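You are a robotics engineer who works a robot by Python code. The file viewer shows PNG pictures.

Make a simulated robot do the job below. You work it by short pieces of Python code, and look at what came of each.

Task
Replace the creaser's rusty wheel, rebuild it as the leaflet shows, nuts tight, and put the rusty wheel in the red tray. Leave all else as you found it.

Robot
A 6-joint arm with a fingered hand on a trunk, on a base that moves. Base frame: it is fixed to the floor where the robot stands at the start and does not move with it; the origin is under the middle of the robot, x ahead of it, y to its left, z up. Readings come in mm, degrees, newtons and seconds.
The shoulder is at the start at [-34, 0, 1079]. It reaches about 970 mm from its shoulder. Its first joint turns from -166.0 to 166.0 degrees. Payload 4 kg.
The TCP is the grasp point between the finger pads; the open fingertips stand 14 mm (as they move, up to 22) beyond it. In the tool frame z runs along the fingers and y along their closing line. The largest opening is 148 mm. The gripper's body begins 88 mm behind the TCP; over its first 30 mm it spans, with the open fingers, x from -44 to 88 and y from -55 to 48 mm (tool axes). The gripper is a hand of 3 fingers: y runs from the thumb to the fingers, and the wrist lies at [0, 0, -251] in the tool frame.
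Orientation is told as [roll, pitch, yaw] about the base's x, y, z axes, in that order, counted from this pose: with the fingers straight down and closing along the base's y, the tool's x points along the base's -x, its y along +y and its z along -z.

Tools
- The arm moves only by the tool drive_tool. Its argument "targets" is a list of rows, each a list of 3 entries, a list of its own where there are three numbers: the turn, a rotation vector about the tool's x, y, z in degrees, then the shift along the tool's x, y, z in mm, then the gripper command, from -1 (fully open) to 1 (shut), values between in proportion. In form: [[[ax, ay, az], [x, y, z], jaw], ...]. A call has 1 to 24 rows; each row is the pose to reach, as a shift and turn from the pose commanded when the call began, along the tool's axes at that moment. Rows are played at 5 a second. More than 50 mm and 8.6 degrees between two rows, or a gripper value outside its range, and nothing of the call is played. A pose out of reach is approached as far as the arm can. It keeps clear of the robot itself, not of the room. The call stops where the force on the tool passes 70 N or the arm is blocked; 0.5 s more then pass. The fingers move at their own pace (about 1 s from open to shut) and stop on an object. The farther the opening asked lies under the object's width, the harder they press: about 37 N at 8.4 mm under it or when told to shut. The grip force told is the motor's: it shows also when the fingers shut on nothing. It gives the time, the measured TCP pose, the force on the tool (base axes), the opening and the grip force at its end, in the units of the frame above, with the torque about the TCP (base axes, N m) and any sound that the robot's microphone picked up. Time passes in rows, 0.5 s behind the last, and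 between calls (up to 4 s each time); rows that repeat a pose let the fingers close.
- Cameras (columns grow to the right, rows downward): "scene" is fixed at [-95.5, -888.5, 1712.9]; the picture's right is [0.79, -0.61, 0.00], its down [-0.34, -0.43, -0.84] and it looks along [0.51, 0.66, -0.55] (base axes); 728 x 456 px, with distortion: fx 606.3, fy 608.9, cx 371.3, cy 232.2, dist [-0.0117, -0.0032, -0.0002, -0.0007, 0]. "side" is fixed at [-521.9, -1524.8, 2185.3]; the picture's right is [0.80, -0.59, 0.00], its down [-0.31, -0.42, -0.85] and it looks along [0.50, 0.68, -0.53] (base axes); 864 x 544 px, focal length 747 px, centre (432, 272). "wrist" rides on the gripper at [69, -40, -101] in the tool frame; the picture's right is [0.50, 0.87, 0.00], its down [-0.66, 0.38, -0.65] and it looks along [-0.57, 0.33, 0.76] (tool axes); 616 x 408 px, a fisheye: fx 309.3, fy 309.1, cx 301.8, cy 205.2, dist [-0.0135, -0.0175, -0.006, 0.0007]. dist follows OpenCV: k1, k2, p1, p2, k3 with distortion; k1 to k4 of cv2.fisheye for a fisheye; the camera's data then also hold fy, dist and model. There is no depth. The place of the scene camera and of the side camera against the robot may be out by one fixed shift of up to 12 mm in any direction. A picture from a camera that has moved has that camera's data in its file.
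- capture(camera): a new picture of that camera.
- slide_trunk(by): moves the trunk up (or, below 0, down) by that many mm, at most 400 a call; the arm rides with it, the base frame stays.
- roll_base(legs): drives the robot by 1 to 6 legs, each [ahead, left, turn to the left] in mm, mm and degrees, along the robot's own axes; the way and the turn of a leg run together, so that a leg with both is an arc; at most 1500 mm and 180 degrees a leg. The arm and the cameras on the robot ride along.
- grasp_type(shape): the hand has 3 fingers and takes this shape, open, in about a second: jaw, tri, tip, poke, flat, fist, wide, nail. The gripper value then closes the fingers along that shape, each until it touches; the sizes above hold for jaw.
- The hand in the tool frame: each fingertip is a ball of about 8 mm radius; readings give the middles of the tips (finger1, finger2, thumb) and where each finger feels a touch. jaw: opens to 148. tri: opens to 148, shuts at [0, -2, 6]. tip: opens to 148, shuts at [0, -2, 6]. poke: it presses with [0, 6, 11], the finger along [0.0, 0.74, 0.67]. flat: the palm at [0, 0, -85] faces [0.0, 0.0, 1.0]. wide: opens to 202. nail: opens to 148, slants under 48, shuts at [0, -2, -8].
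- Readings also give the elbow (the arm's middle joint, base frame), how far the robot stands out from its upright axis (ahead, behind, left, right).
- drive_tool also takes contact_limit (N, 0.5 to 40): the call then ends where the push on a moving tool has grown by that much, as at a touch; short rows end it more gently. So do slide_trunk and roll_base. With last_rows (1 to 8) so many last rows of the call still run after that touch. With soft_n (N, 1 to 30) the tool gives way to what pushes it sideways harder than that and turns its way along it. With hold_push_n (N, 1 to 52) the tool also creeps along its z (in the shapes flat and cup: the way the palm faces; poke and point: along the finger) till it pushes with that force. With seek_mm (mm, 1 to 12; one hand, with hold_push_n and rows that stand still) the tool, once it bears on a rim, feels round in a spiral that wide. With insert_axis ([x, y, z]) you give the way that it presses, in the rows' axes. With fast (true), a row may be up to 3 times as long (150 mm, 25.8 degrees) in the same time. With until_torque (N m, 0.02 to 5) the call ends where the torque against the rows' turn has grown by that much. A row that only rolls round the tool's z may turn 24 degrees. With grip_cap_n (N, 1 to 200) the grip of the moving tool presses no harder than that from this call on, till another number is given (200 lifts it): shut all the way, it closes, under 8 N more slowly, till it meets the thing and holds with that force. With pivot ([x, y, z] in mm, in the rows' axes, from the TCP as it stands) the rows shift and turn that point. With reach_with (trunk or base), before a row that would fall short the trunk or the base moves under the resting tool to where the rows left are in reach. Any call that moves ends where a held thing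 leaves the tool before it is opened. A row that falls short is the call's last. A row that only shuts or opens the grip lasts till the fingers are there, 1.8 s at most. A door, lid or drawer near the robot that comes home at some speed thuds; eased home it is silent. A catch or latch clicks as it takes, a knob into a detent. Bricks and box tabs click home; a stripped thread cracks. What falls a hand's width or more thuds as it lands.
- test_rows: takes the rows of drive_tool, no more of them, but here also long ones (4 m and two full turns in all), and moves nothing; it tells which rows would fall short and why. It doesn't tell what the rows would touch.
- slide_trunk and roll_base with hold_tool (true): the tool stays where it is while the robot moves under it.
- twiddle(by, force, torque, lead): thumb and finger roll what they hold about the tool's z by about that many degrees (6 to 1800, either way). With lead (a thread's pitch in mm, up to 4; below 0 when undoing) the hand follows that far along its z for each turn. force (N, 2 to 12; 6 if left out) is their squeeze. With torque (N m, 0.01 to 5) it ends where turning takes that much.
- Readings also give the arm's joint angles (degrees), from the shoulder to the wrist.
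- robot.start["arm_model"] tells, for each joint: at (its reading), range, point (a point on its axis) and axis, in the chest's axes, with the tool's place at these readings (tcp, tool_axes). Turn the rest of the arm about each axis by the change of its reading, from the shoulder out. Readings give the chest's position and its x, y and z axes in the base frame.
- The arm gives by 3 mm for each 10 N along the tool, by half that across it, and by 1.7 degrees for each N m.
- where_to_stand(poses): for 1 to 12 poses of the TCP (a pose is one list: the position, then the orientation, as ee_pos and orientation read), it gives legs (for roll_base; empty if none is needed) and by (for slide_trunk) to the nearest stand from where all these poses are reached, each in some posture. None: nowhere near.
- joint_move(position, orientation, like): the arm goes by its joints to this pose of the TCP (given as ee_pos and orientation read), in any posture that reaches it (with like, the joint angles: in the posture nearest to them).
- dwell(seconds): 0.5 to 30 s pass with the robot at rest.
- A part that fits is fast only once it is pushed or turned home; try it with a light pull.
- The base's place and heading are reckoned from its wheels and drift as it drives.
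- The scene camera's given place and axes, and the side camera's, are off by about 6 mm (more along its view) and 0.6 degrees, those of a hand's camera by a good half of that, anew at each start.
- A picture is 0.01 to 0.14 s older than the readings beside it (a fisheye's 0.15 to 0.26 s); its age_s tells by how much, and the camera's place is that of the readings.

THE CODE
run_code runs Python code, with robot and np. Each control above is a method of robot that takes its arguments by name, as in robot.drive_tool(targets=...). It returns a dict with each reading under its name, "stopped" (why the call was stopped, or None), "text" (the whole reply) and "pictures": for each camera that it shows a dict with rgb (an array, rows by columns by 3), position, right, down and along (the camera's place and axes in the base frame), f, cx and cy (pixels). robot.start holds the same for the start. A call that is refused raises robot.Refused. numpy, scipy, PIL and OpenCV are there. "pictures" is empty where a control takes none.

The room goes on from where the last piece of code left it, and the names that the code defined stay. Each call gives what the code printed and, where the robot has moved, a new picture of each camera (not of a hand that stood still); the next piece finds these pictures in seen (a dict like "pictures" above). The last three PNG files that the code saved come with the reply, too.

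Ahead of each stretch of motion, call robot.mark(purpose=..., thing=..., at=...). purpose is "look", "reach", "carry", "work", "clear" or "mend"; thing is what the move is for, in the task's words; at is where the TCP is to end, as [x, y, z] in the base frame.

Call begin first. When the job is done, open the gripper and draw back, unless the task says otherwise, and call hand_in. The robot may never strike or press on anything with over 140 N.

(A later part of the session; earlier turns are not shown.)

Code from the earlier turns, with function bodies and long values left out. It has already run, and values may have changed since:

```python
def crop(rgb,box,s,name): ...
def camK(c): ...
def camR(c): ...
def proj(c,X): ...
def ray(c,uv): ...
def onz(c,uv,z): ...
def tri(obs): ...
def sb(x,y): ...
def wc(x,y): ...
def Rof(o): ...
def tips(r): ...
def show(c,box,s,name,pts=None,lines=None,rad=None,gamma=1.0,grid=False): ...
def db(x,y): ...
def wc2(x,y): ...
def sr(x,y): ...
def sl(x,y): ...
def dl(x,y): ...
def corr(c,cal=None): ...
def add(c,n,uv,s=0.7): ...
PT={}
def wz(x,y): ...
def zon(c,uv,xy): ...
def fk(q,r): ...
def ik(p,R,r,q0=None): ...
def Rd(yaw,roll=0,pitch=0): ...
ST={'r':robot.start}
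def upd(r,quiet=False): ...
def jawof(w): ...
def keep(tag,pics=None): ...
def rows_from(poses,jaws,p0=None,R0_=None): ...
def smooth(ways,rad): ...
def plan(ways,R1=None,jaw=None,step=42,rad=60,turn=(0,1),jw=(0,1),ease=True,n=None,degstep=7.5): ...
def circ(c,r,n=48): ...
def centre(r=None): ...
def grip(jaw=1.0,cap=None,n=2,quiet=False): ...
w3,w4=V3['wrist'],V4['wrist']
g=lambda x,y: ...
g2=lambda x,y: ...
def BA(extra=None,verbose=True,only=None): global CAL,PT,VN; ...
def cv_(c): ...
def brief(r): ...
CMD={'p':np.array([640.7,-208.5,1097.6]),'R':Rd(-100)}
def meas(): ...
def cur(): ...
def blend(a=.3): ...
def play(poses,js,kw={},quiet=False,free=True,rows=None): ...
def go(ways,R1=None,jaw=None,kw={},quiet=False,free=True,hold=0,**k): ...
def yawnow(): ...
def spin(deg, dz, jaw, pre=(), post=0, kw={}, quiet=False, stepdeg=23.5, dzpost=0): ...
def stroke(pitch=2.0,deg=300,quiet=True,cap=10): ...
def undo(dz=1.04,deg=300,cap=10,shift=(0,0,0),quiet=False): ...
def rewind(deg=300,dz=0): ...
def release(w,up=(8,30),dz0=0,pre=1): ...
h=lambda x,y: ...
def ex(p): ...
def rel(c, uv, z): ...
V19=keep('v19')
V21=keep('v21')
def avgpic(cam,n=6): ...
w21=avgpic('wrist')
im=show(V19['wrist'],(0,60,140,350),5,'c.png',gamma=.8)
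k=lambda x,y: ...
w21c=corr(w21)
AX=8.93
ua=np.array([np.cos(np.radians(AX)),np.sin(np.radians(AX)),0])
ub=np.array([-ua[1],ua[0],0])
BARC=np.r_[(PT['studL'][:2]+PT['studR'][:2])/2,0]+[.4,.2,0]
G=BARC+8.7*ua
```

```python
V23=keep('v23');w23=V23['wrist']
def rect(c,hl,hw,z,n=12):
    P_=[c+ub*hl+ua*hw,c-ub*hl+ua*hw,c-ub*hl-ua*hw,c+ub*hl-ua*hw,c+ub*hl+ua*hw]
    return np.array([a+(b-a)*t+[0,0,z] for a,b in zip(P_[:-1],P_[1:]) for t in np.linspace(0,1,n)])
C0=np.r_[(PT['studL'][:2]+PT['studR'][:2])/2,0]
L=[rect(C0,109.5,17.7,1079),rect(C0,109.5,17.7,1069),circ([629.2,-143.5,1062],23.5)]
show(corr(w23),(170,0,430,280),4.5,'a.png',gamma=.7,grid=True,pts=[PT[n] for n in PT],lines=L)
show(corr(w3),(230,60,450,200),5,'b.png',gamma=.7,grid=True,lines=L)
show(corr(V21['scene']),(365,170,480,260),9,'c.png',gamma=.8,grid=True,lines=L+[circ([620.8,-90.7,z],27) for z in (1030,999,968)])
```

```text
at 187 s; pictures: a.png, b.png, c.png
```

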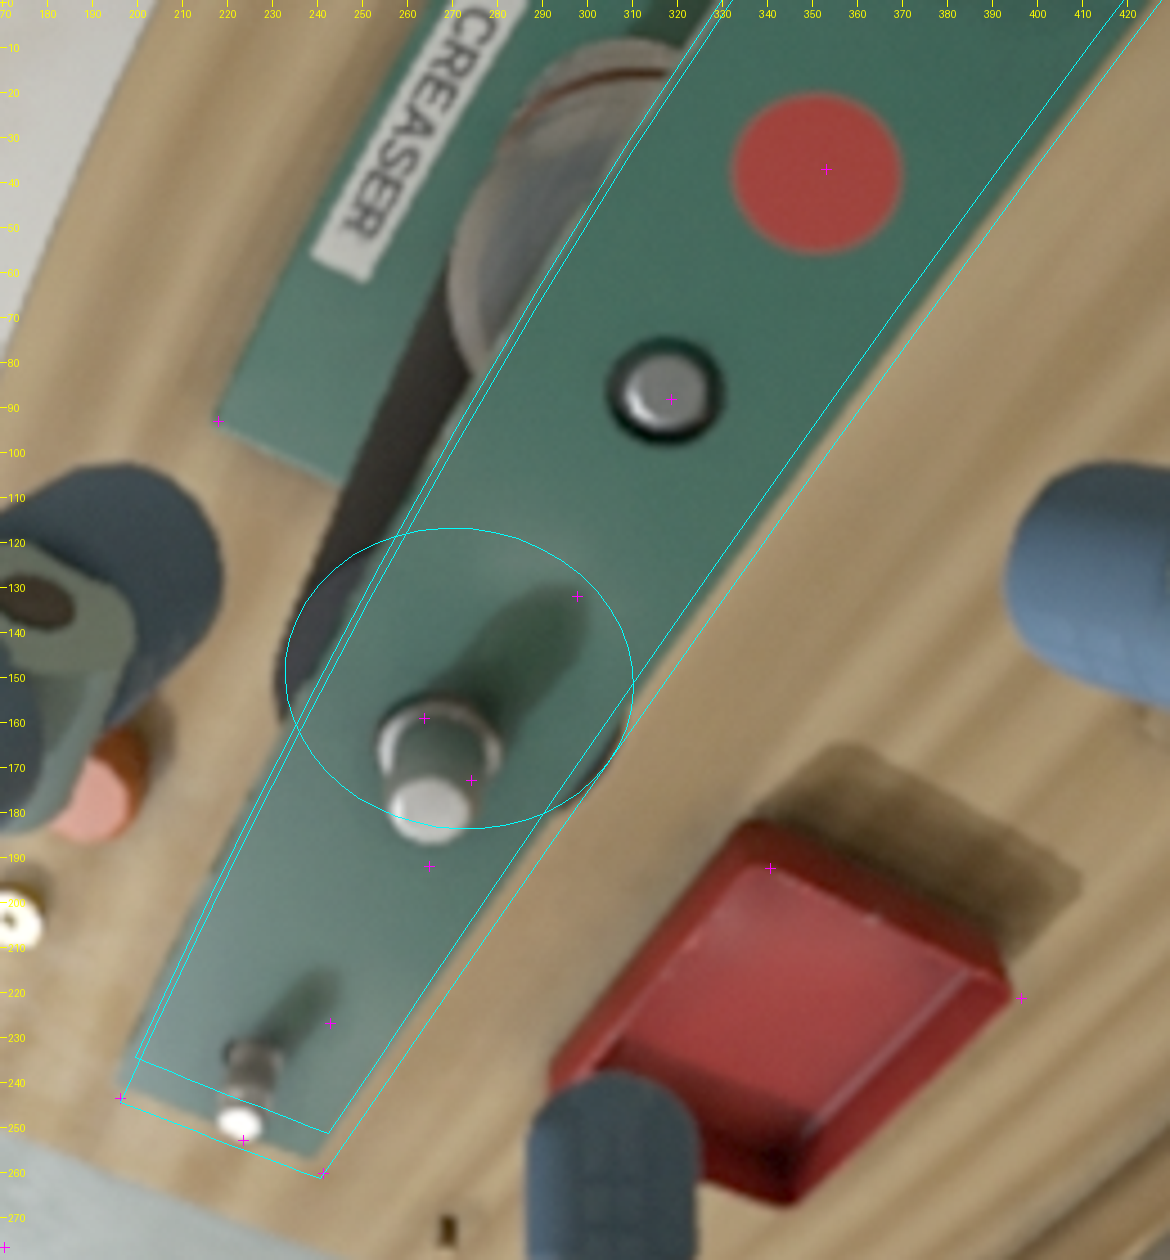

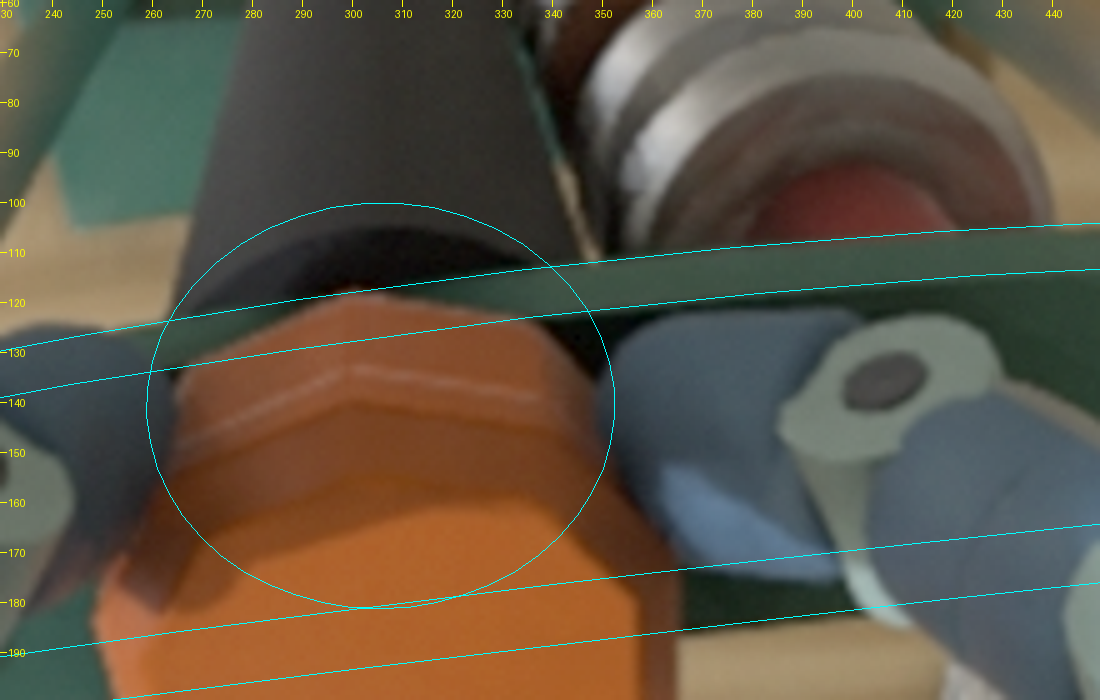

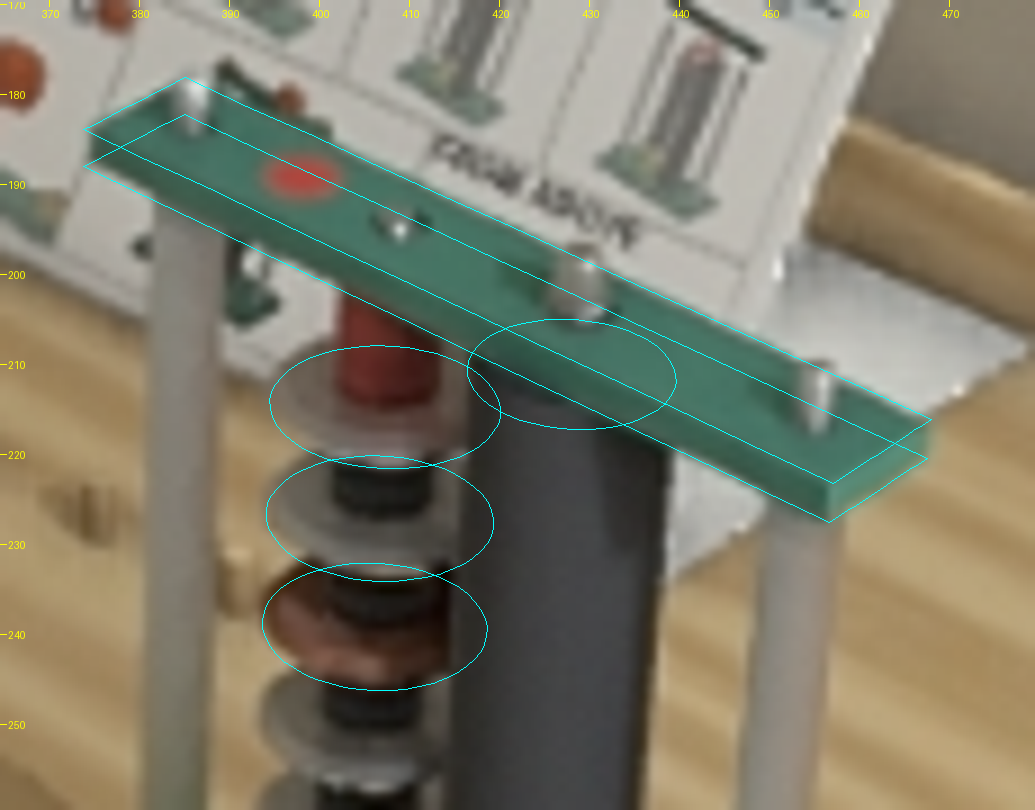

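```python
for n,u in [('dot',(350.9,38)),('spin',(317.4,86.7)),('studR',(222.6,248.8)),('barFR',(194.7,240.3)),('barBR',(238.5,256.7)),('bFR',(215.5,93))]: add(w23,n,u,1)
d=rel(w23,(317.3,86.3),1080);print('spindle hole rel',d,'-> cmd frame',CMD['p']+d)
sp=CMD['p']+d
G=sp-ub*28.2+ua*8.7;G[2]=1083;print(G)
r=go([G+[0,0,14]],n=2,quiet=True,free=False)
r=go([G],kw={'contact_limit':4},step=5,ease=False,free=False)
if r['stopped'] is None: r=grip(1.0,22)
```

```text
spindle hole rel [-15.7  26.6 -42.7] -> cmd frame [ 618.9  -90.5 1079.5]
[ 631.8 -117.  1083. ]
t 189.2 pos [633.7, -114.1, 1083.1] ori [-0.4, 0.3, -81.2] F [0.2, 0.6, 0.9] T [0.01, 0.03, -0.01] w 83.7 gf 0.0 stop None {}
   tips [[42.8, 24.7, 6.1], [-42.8, 25.4, 5.8], [-0.1, -50.1, 6.7]] touch None
t 191.3 pos [634.1, -114.0, 1083.5] ori [-0.1, 0.2, -81.1] F [0.65, -0.13, 0.43] T [-0.04, -0.02, -0.03] w 47.8 gf 0.1 stop None {}
   tips [[24.2, 15.4, 7.6], [-33.6, 18.6, 5.9], [0.4, -32.7, 6.5]] touch [[23.5, 9.8, 6.7], [-33.0, 14.6, 13.4], [0.4, -26.6, 5.7]]
   centre (array([ 635.2, -119.5, 1076.8]), np.float64(33.47021444005793))
at 191 s; pictures: scene, wrist, side
```

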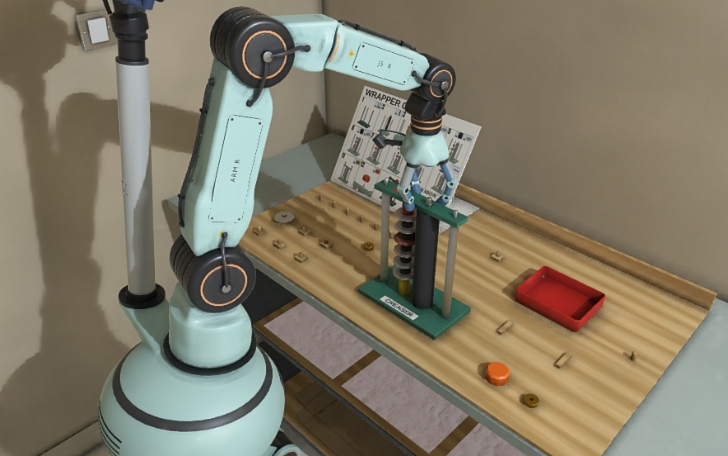

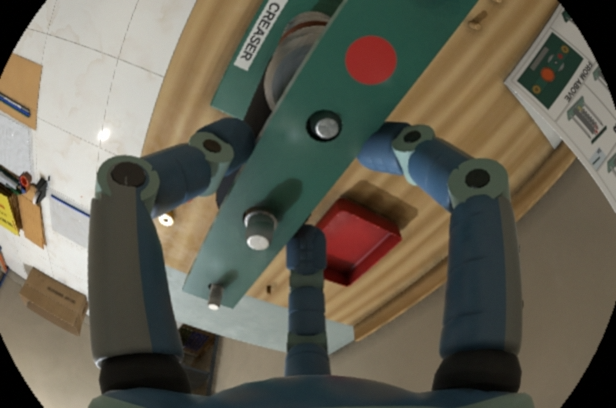

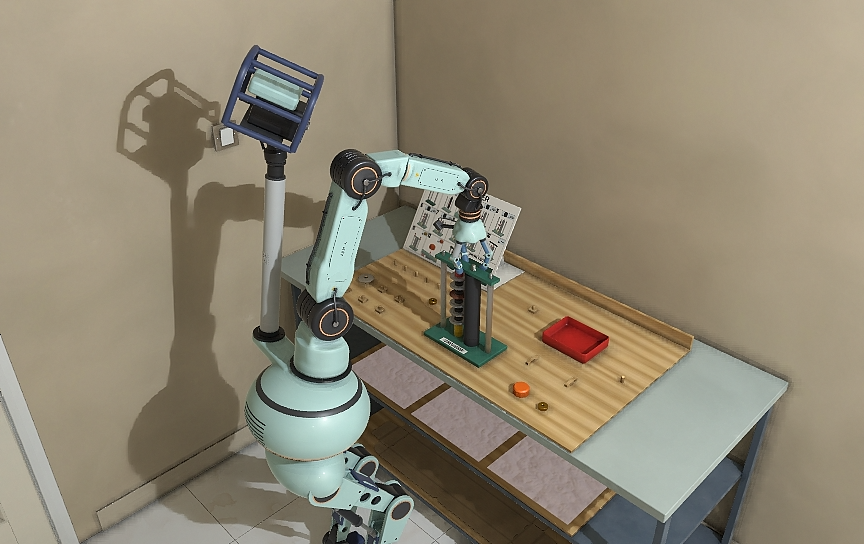

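```python
V24=keep('v24')
robot.mark(purpose='mend',thing="top bar",at=[629,-93,1082])
p,R=cur();j=jawof(76)
r=play([(p+[0,0,.5],R),(p+ub*12+[0,0,.5],R),(p+ub*24+[0,0,-.8],R)],[j]*3,free=False)
r=grip(1.0,22,n=3)
```

```text
t 192.9 pos [629.8, -93.3, 1082.4] ori [-0.4, 0.1, -81.1] F [-0.3, -0.7, -0.5] T [0.0, 0.0, 0.0] w 76.9 gf 0.1 stop None {}
   tips [[39.7, 23.3, 5.3], [-40.1, 22.9, 5.5], [-0.9, -45.8, 5.8]] touch None
t 195.0 pos [630.3, -93.2, 1082.5] ori [-0.3, 0.2, -81.1] F [0.49, 0.69, 0.23] T [0.06, 0.0, -0.01] w 46.5 gf 0.1 stop None {}
   tips [[23.4, 16.2, 7.0], [-28.7, 16.6, 6.3], [-0.7, -32.8, 5.5]] touch [[23.5, 9.6, 7.1], None, [0.1, -27.3, 5.8]]
   centre (array([ 629.4,  -96.1, 1076.2]), np.float64(31.519916193751545))
at 195 s; pictures: scene, wrist, side
```

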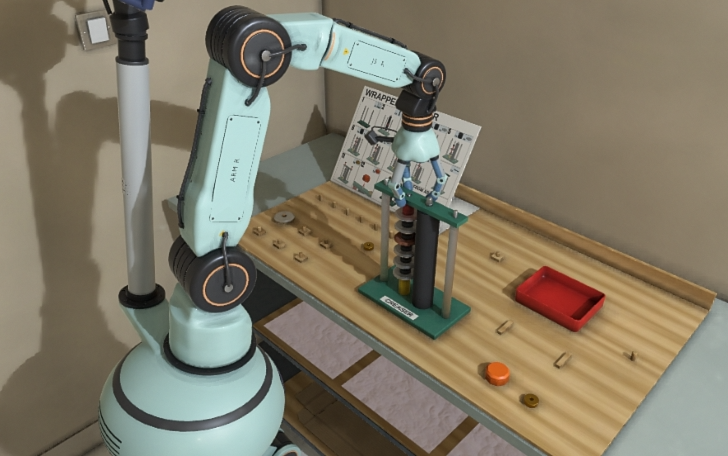

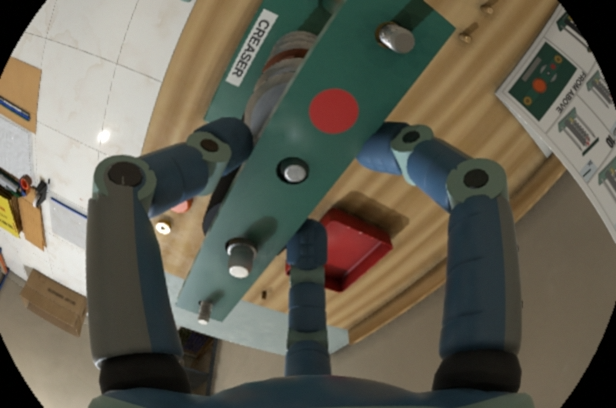

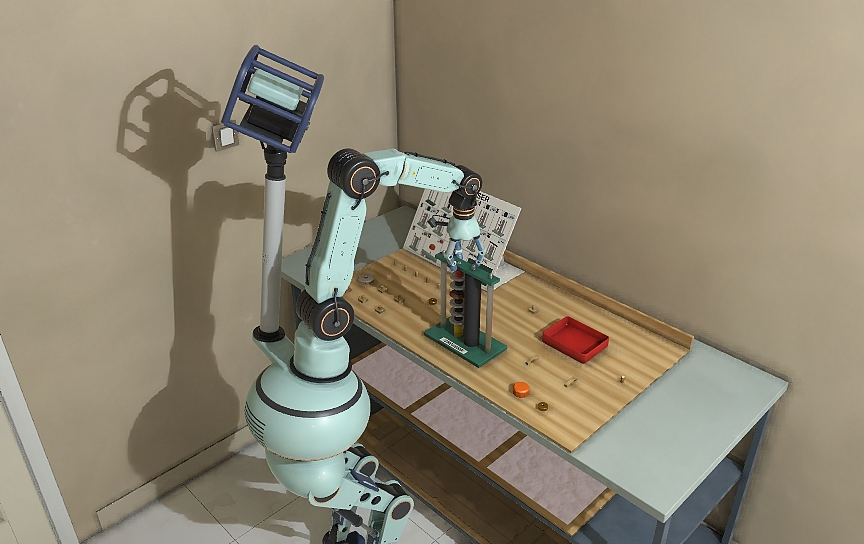

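```python
V25=keep('v25')
r=upd(robot.dwell(seconds=1.0));print(r['text'])
show(corr(V25['wrist']),(170,60,450,330),4,'a.png',gamma=.7,pts=tips(ST['r']),rad=8)
```

```text
t 196.0 pos [630.8, -92.2, 1082.2] ori [-0.4, 0.3, -81.2] F [3.07, 1.79, 0.34] T [0.08, -0.05, -0.05] w 41.4 gf 0.1 stop None {}
   tips [[16.7, 14.9, 8.7], [-28.7, 16.6, 6.3], [-0.7, -32.8, 5.5]] touch [[16.9, 9.5, 9.0], None, [0.0, -26.4, 5.9]]
clock: 196.0
ee_pos: [630.8, -92.2, 1082.2]
orientation: [-0.4, 0.3, -81.2]
force: [4.2, 3.2, 0.9]
mean force: [3.07, 1.79, 0.34]
torque: [0.08, -0.05, -0.05]
grip_width: 41.4
grip_force: 0.1
shape: tip
fingertips: [[16.7, 14.9, 8.7], [-28.7, 16.6, 6.3], [-0.7, -32.8, 5.5]]
touch: [[16.9, 9.5, 9.0], -, [0.0, -26.4, 5.9]]
joint angles: [3.1, 1.7, 0.0, 102.7, 0.8, 66.3, -11.8]
elbow: [301.5, -78.1, 1440.1]
trunk travel left (down, up): [-232.0, 85.0]
robot x, y, heading: [223.5, -75.3, 0.4]
stands out: [458.0, 300.0, 370.0, 260.0]
chest position: [162.3, -76.0, 1084.5]
chest axes: [[0.9862, 0.006, -0.1657], [-0.0062, 1.0, -0.0003], [0.1657, 0.0013, 0.9862]]
at 196 s; pictures: scene, wrist, side, a.png
```

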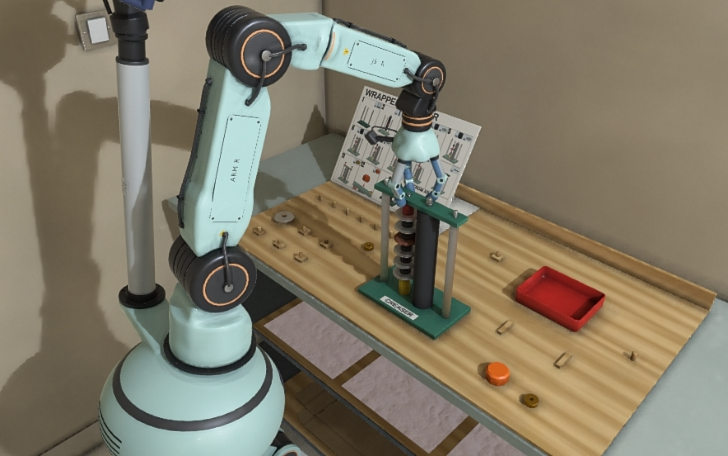

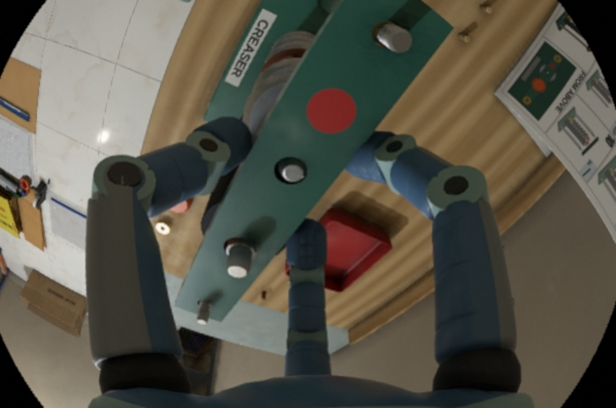

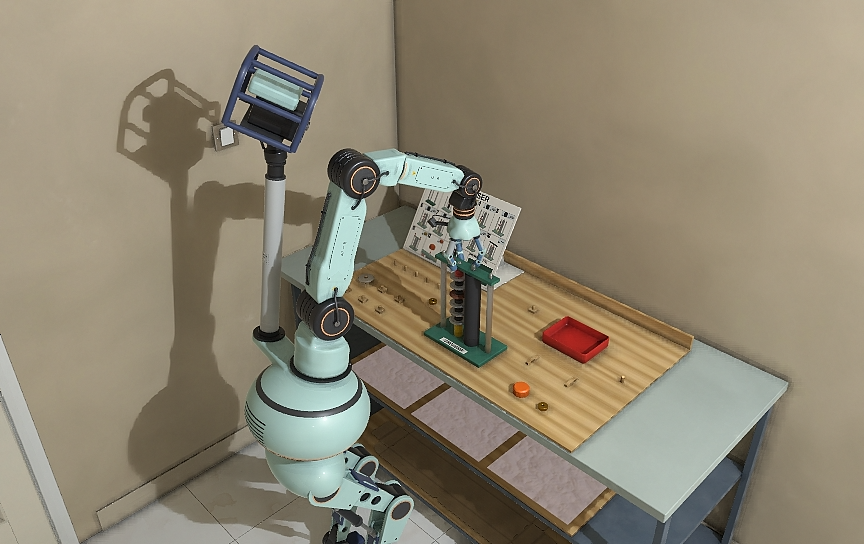

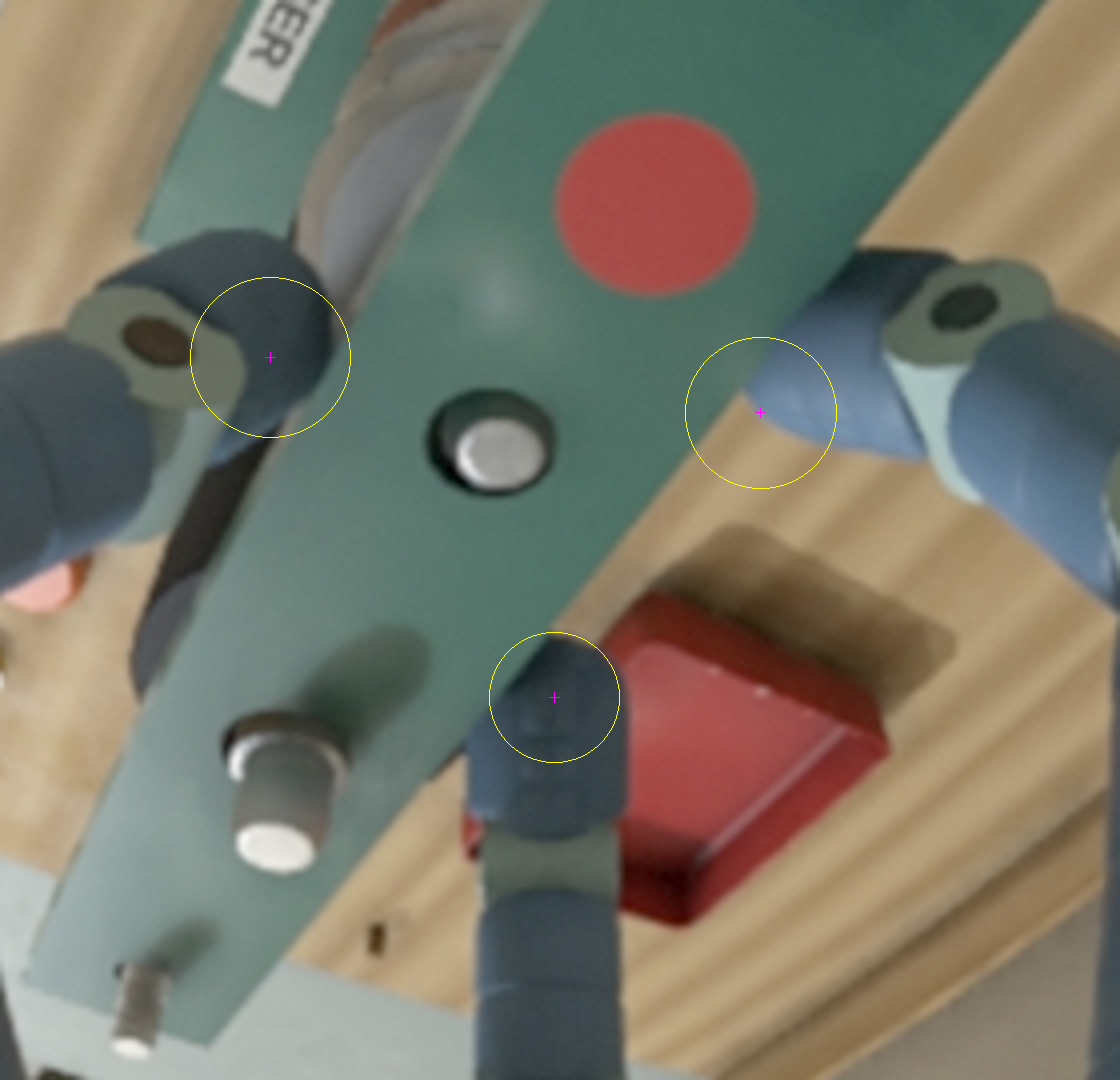

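```python
V26=keep('v26')
r=upd(robot.dwell(seconds=0.7))
```

```text
t 196.7 pos [631.3, -91.9, 1082.2] ori [-0.3, 0.3, -81.2] F [4.56, 2.82, 0.97] T [0.04, -0.01, -0.05] w 36.3 gf 21.7 stop None {}
   tips [[12.3, 13.9, 9.7], [-26.8, 14.6, 5.9], [-0.7, -32.8, 5.5]] touch [[12.1, 7.9, 10.6], [-26.9, 7.5, 5.8], [0.3, -27.7, 5.6]]
at 197 s; pictures: scene, wrist, side
```

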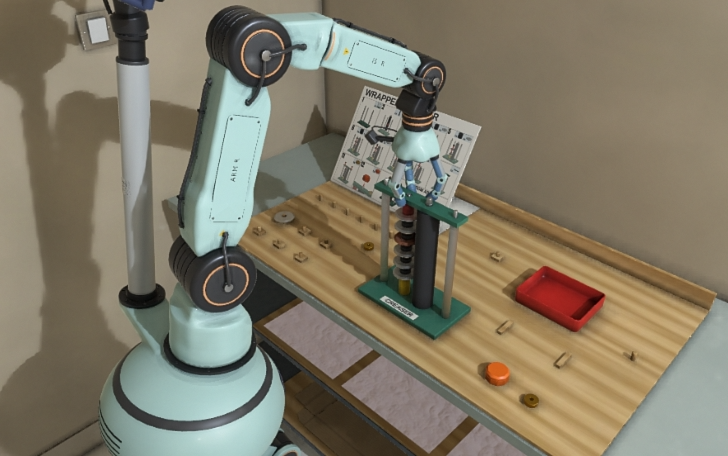

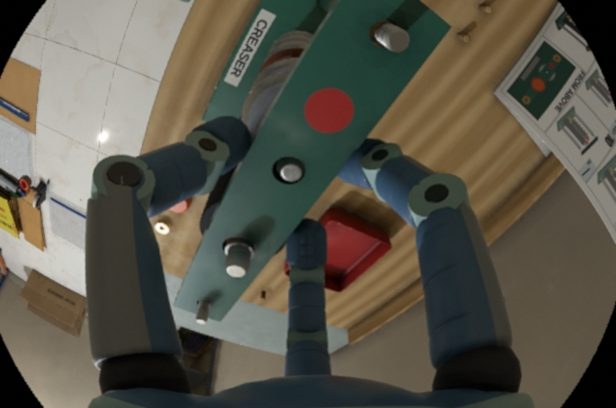

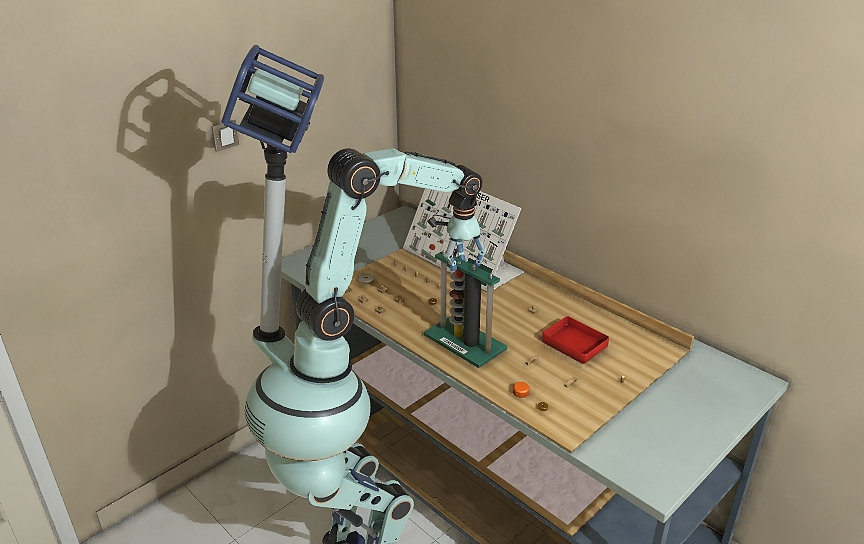

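```python
V27=keep('v27');BAR0=(cur(),ST['r'])
robot.mark(purpose='carry',thing="top bar",at=[742,-346,828])
p,R=cur();q=p+[.8,.5,0]
r=play([(q+[0,0,z],R) for z in (1.5,4,7,10,13,13)],[1.0]*6,kw={'contact_limit':10},free=False)
```

```text
t 198.4 pos [633.1, -90.8, 1093.9] ori [-0.2, 0.4, -80.8] F [7.0, 4.0, -5.0] T [0.1, -0.07, 0.17] w 33.9 gf 21.9 stop None {}
   tips [[-1.3, 10.9, 4.2], [-14.5, 11.7, 3.0], [-0.7, -32.8, 5.5]] touch [[-1.3, 7.1, 5.1], [-13.8, 6.6, 4.6], [0.5, -29.1, 6.4]]
at 198 s; pictures: scene, wrist, side
```

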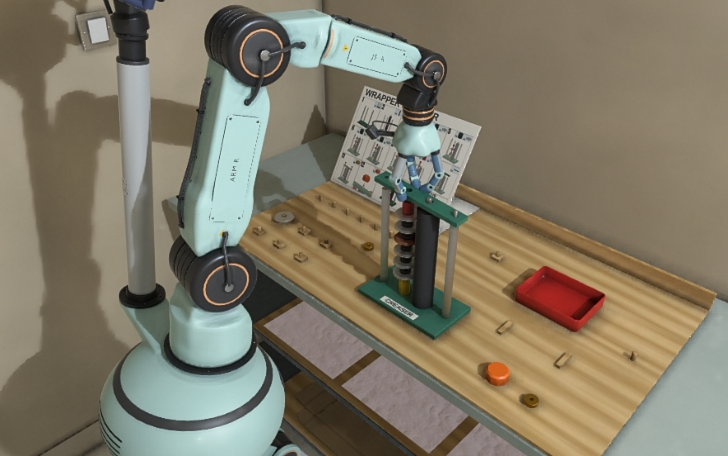

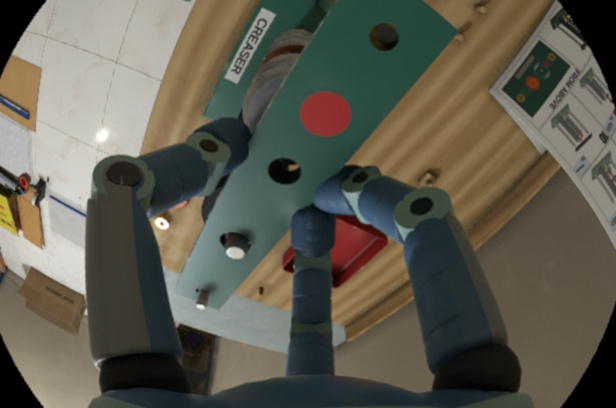

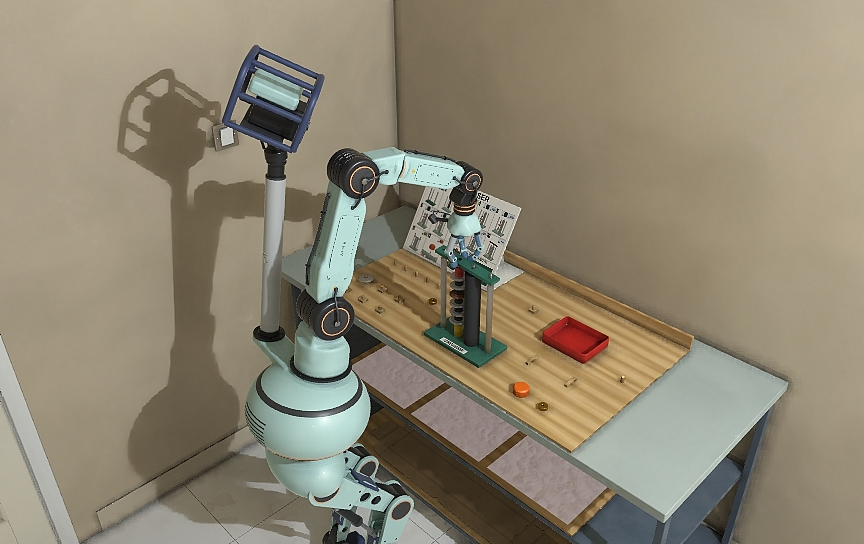

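```python
V28=keep('v28')
show(corr(V28['scene']),(365,140,480,250),9,'a.png',gamma=.8,grid=True,lines=[rect(C0,109.5,17.7,1079)],pts=[PT['studL'],PT['spin'],PT['studR']])
show(corr(V28['side']),(425,215,510,295),12,'b.png',gamma=.8,grid=True,lines=[rect(C0,109.5,17.7,1079)],pts=[PT['studL'],PT['spin'],PT['studR']])
show(corr(V28['wrist']),(160,0,480,330),3.5,'c.png',gamma=.6,grid=True,pts=[PT['studL'],PT['spin'],PT['studR']])
```

```text
at 198 s; pictures: a.png, b.png, c.png
```

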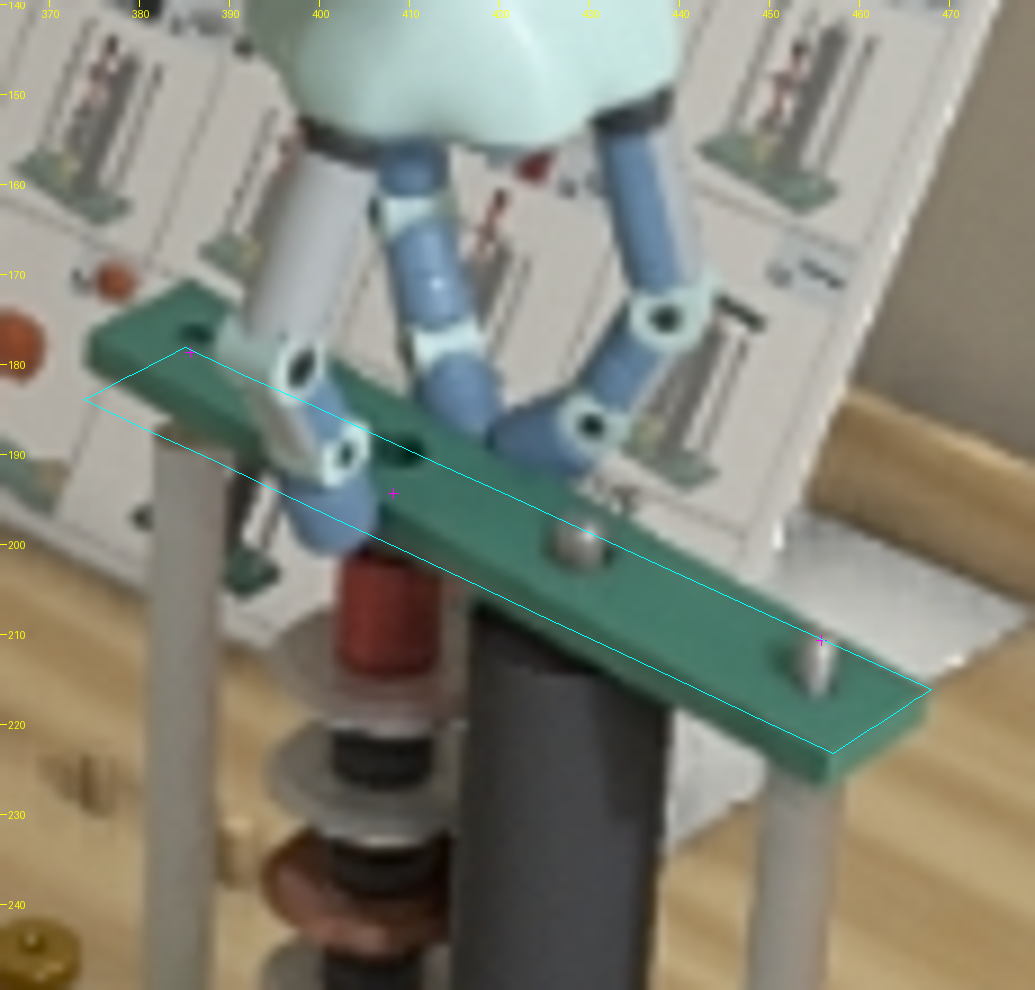

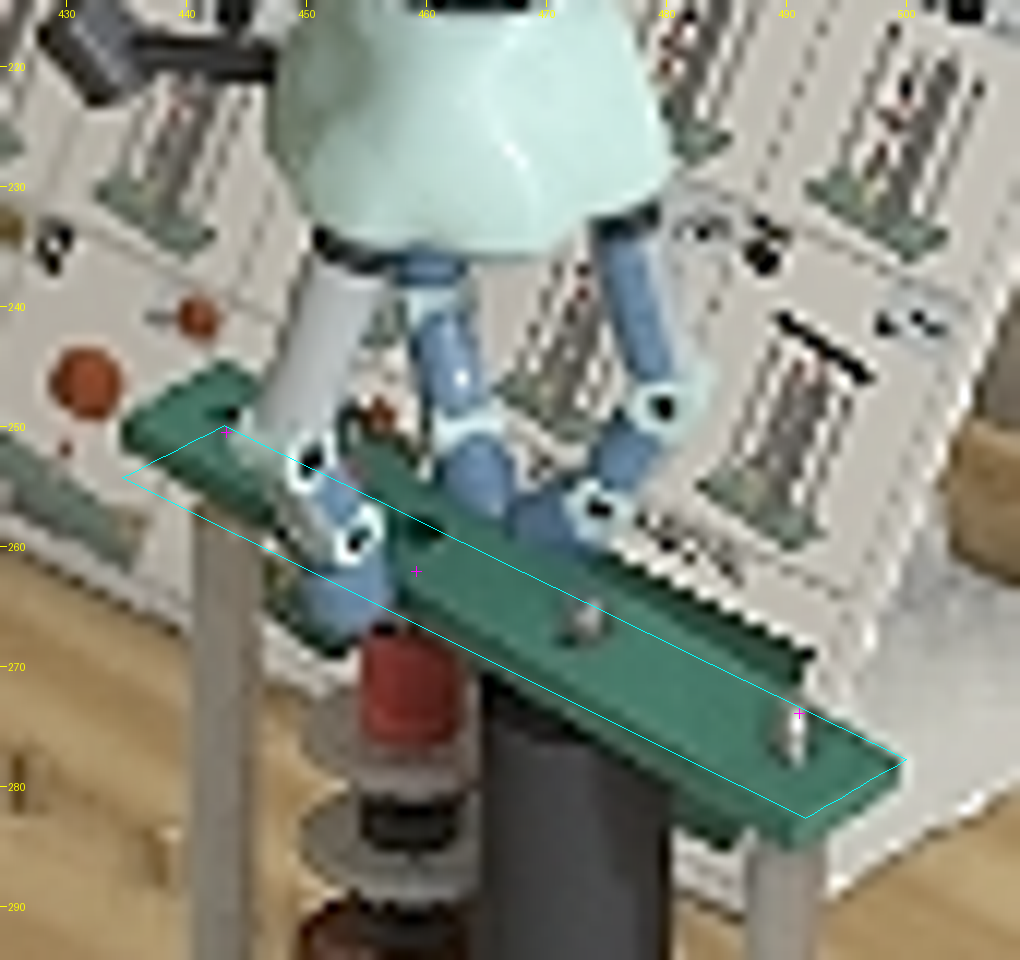

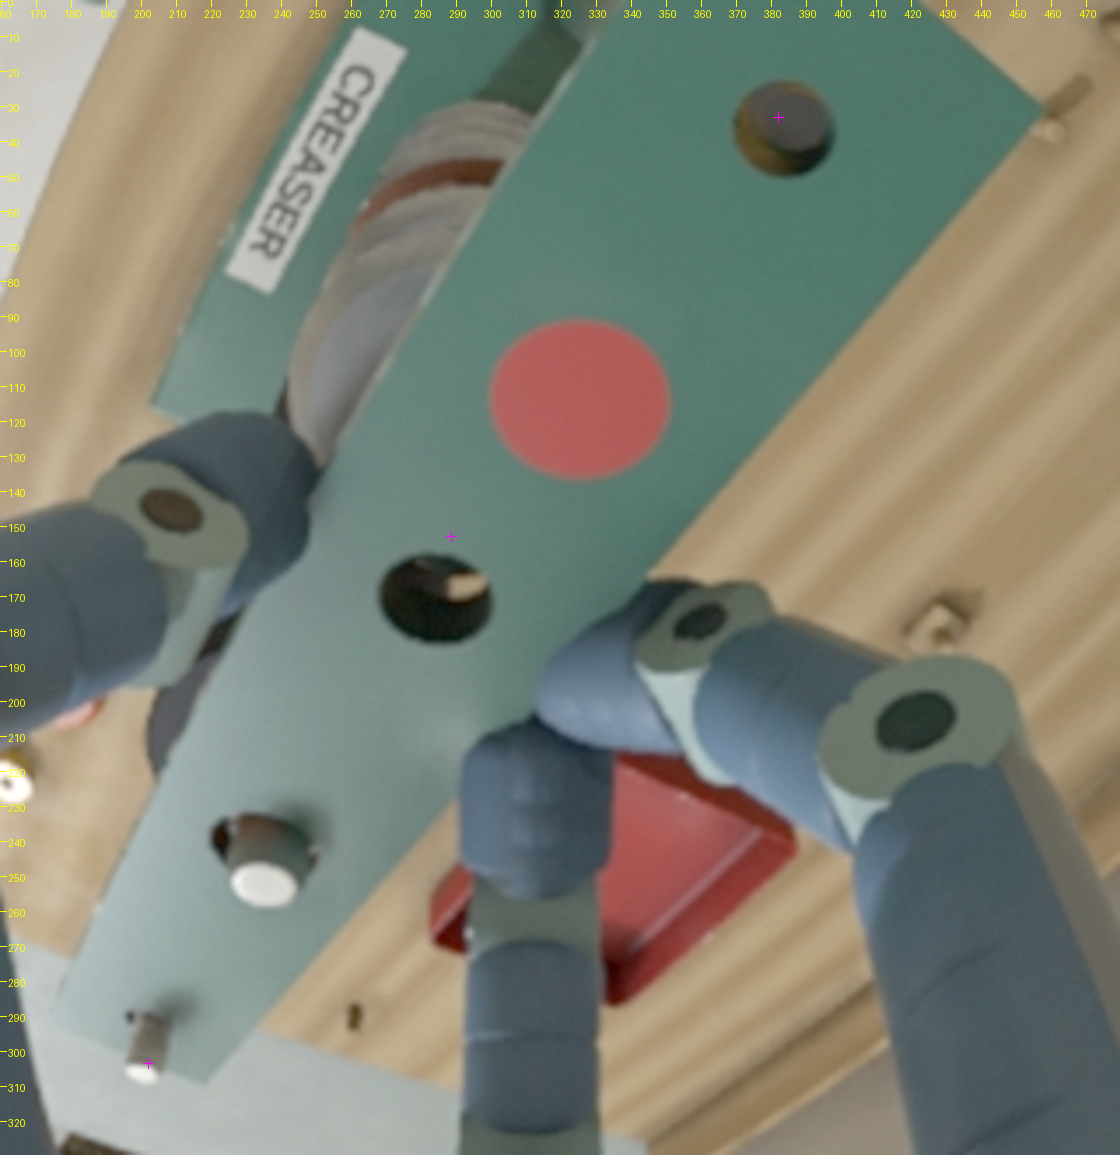

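```python
robot.mark(purpose='mend',thing="top bar",at=[644,-113,1083])
p,R=cur()
r=play([(p+[.3,.2,-z],R) for z in (2,4.5,7,9,11,12.5)],[1.0]*6,kw={'contact_limit':12},free=False)
p,R=cur();j=jawof(80)
r=play([(p,R)],[j],free=False)
```

```text
t 199.9 pos [632.6, -91.5, 1082.8] ori [-0.2, 0.2, -80.8] F [8.0, 4.3, 1.5] T [0.02, -0.01, 0.16] w 35.1 gf 22.3 stop None {}
   tips [[0.4, 10.4, 3.6], [-14.8, 11.1, 1.8], [-0.7, -32.8, 5.5]] touch [[-0.7, 5.2, 4.5], [-14.1, 6.0, 3.2], [0.3, -29.9, 4.7]]
t 202.6 pos [633.9, -90.9, 1083.5] ori [-0.1, 0.2, -80.1] F [0.69, 0.56, -0.57] T [-0.01, -0.03, -0.01] w 80.8 gf 0.2 stop None {}
   tips [[42.0, 25.0, 6.9], [-41.0, 23.8, 5.6], [0.5, -48.4, 6.0]] touch None
!! off by [4.7 1.7 0.8]
at 203 s; pictures: scene, wrist, side
```

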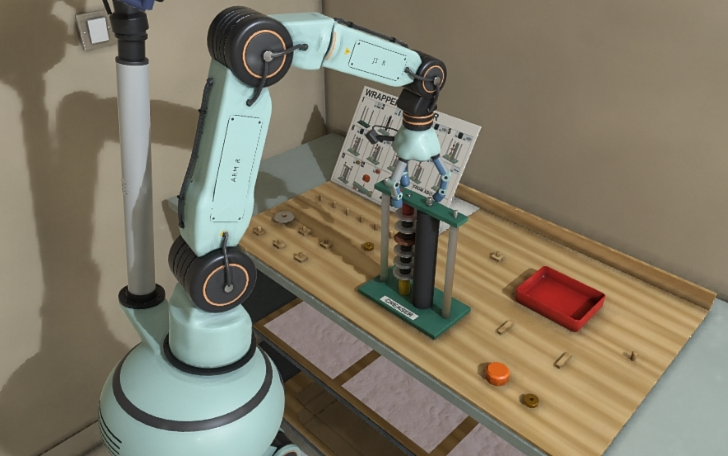

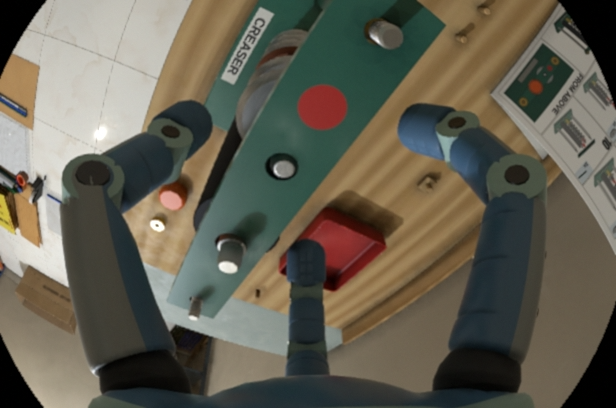

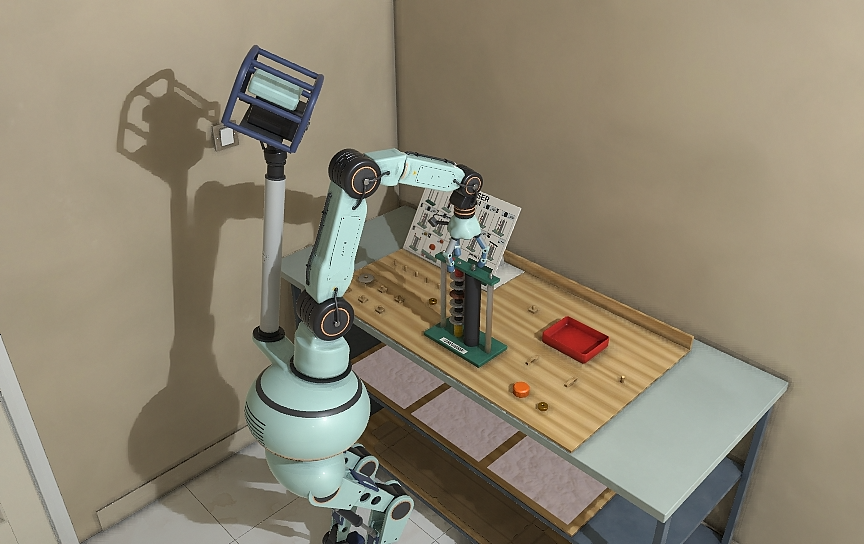

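```python
V29=keep('v29');print(ST['r']['chest position'],ST['r']['robot x, y, heading'],ST['r']['joint angles'])
w29=V29['wrist']
CMD['p'],CMD['R']=meas()
d=rel(w29,(281.3,166),1080);sp=CMD['p']+d;print('spindle hole',sp)
r=upd(robot.grasp_type(shape='jaw'));ST['jaw']=-1.0
G=np.r_[620.6,-90.5,0]-ub*(28.2-3)+ua*17;G[2]=1083;print(G)
r=go([G],Rd(AX-90),jawof(84),n=3)
```

```text
[162.0, -75.4, 1084.5] [223.5, -75.3, 0.4] [2.8, 2.2, 0.0, 102.0, 0.7, 66.5, -12.6]
spindle hole [ 621.8  -90.5 1080. ]
t 203.5 pos [633.9, -90.9, 1083.4] ori [-0.2, 0.2, -80.1] F [-0.2, 0.4, -0.1] T [0.0, 0.0, 0.01] w 141.7 gf 0.2 stop None {}
   tips [[70.1, 40.2, 6.3], [-69.7, 39.2, 5.3], [-0.2, -82.0, 6.0]] touch None
[ 641.3 -112.8 1083. ]
t 204.7 pos [637.5, -113.7, 1082.2] ori [-0.1, 0.0, -82.2] F [0.7, -0.2, -0.9] T [0.0, -0.03, -0.01] w 99.3 gf 0.0 stop None {}
   tips [[45.0, 25.9, 5.7], [-45.6, 26.4, 6.1], [-0.3, -58.8, 6.4]] touch None
at 205 s; pictures: scene, wrist, side
```

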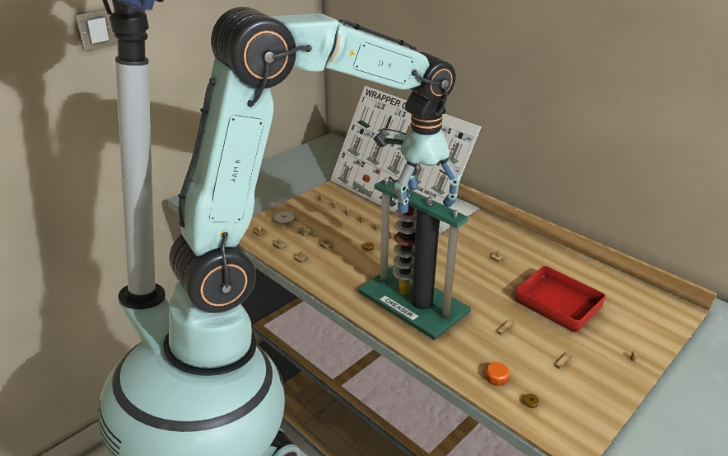

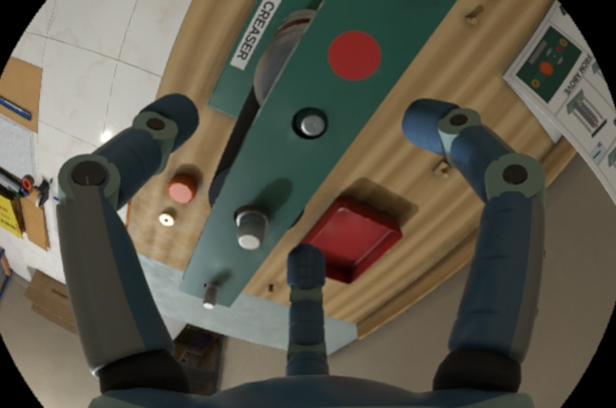

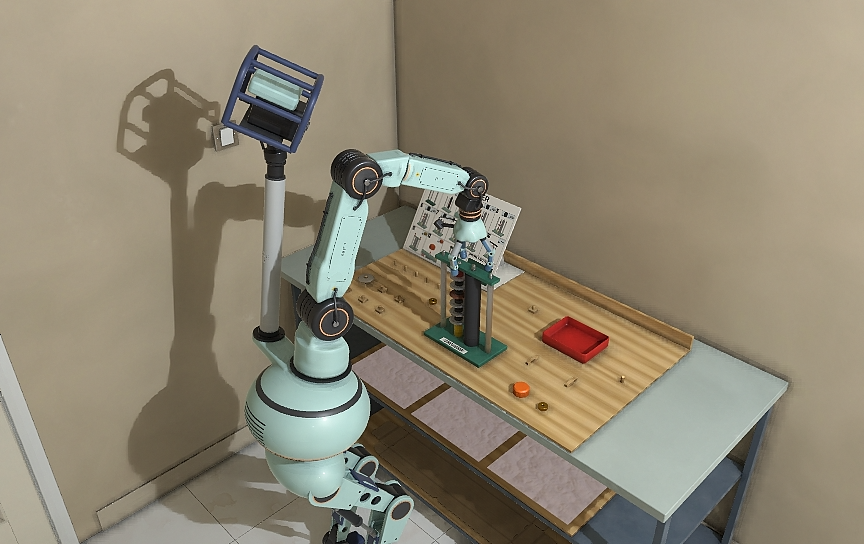

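```python
V30=keep('v30')
CMD['p']=np.array([637.2,-114,1082.3]);CMD['R']=Rd(-82.1)
G=np.r_[620.8,-90.6,0]-ub*(28.2-3)+ua*17;G[2]=1082.8
r=go([G],Rd(AX-90),n=1,free=False,quiet=True)
r=grip(1.0,22,n=4)
```

```text
t 209.5 pos [642.7, -111.2, 1082.3] ori [0.0, -0.1, -81.1] F [0.39, 0.19, -0.03] T [0.03, -0.02, -0.05] w 35.9 gf 22.1 stop None {}
   tips [[4.0, 6.3, 5.0], [-7.0, 6.1, 3.1], [0.0, -40.4, 5.6]] touch [[1.2, 2.3, 3.7], [-3.9, 3.1, 3.9], [-0.5, -36.1, 4.8]]
   centre (array([ 626.3, -114.9, 1077.7]), np.float64(23.638508929754472))
at 210 s; pictures: scene, wrist, side
```

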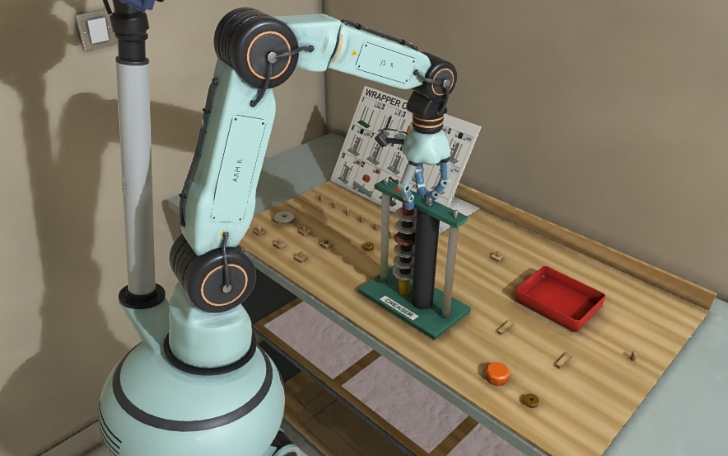

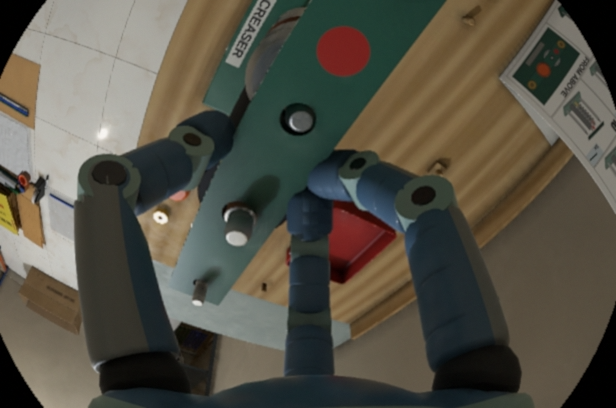

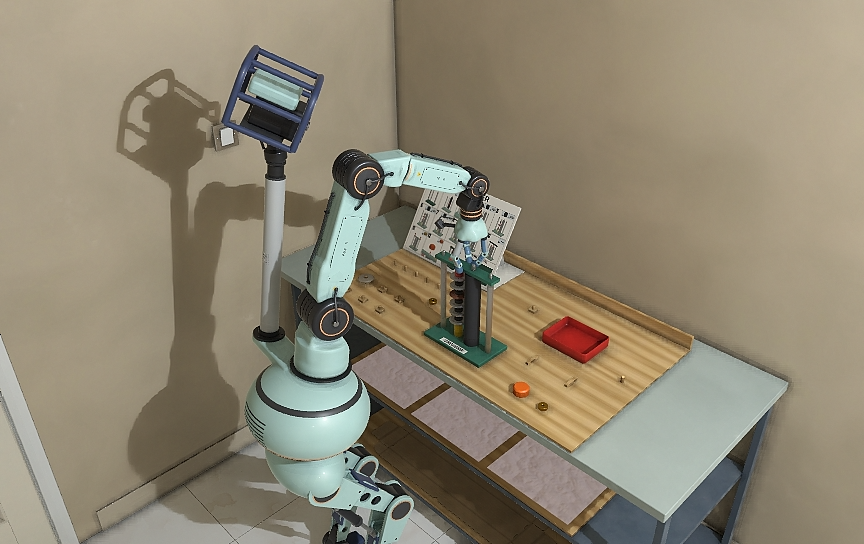

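```python
V31=keep('v31');BAR0=(cur(),ST['r'])
robot.mark(purpose='carry',thing="top bar",at=[755,-366,828])
p,R=cur()
r=play([(p+[0,0,z],R) for z in (1.5,4,7,10,13,13)],[1.0]*6,kw={'contact_limit':8},free=False)
```

```text
t 210.9 pos [642.2, -111.9, 1095.9] ori [0.0, -0.1, -81.2] F [0.2, 2.7, -3.0] T [0.04, -0.06, -0.08] w 35.4 gf 22.2 stop None {}
   tips [[3.4, 5.1, 4.5], [-6.0, 3.7, 3.0], [0.5, -40.6, 5.9]] touch [[1.9, 2.1, 5.3], None, [0.2, -35.9, 5.2]]
at 211 s; pictures: scene, wrist, side
```

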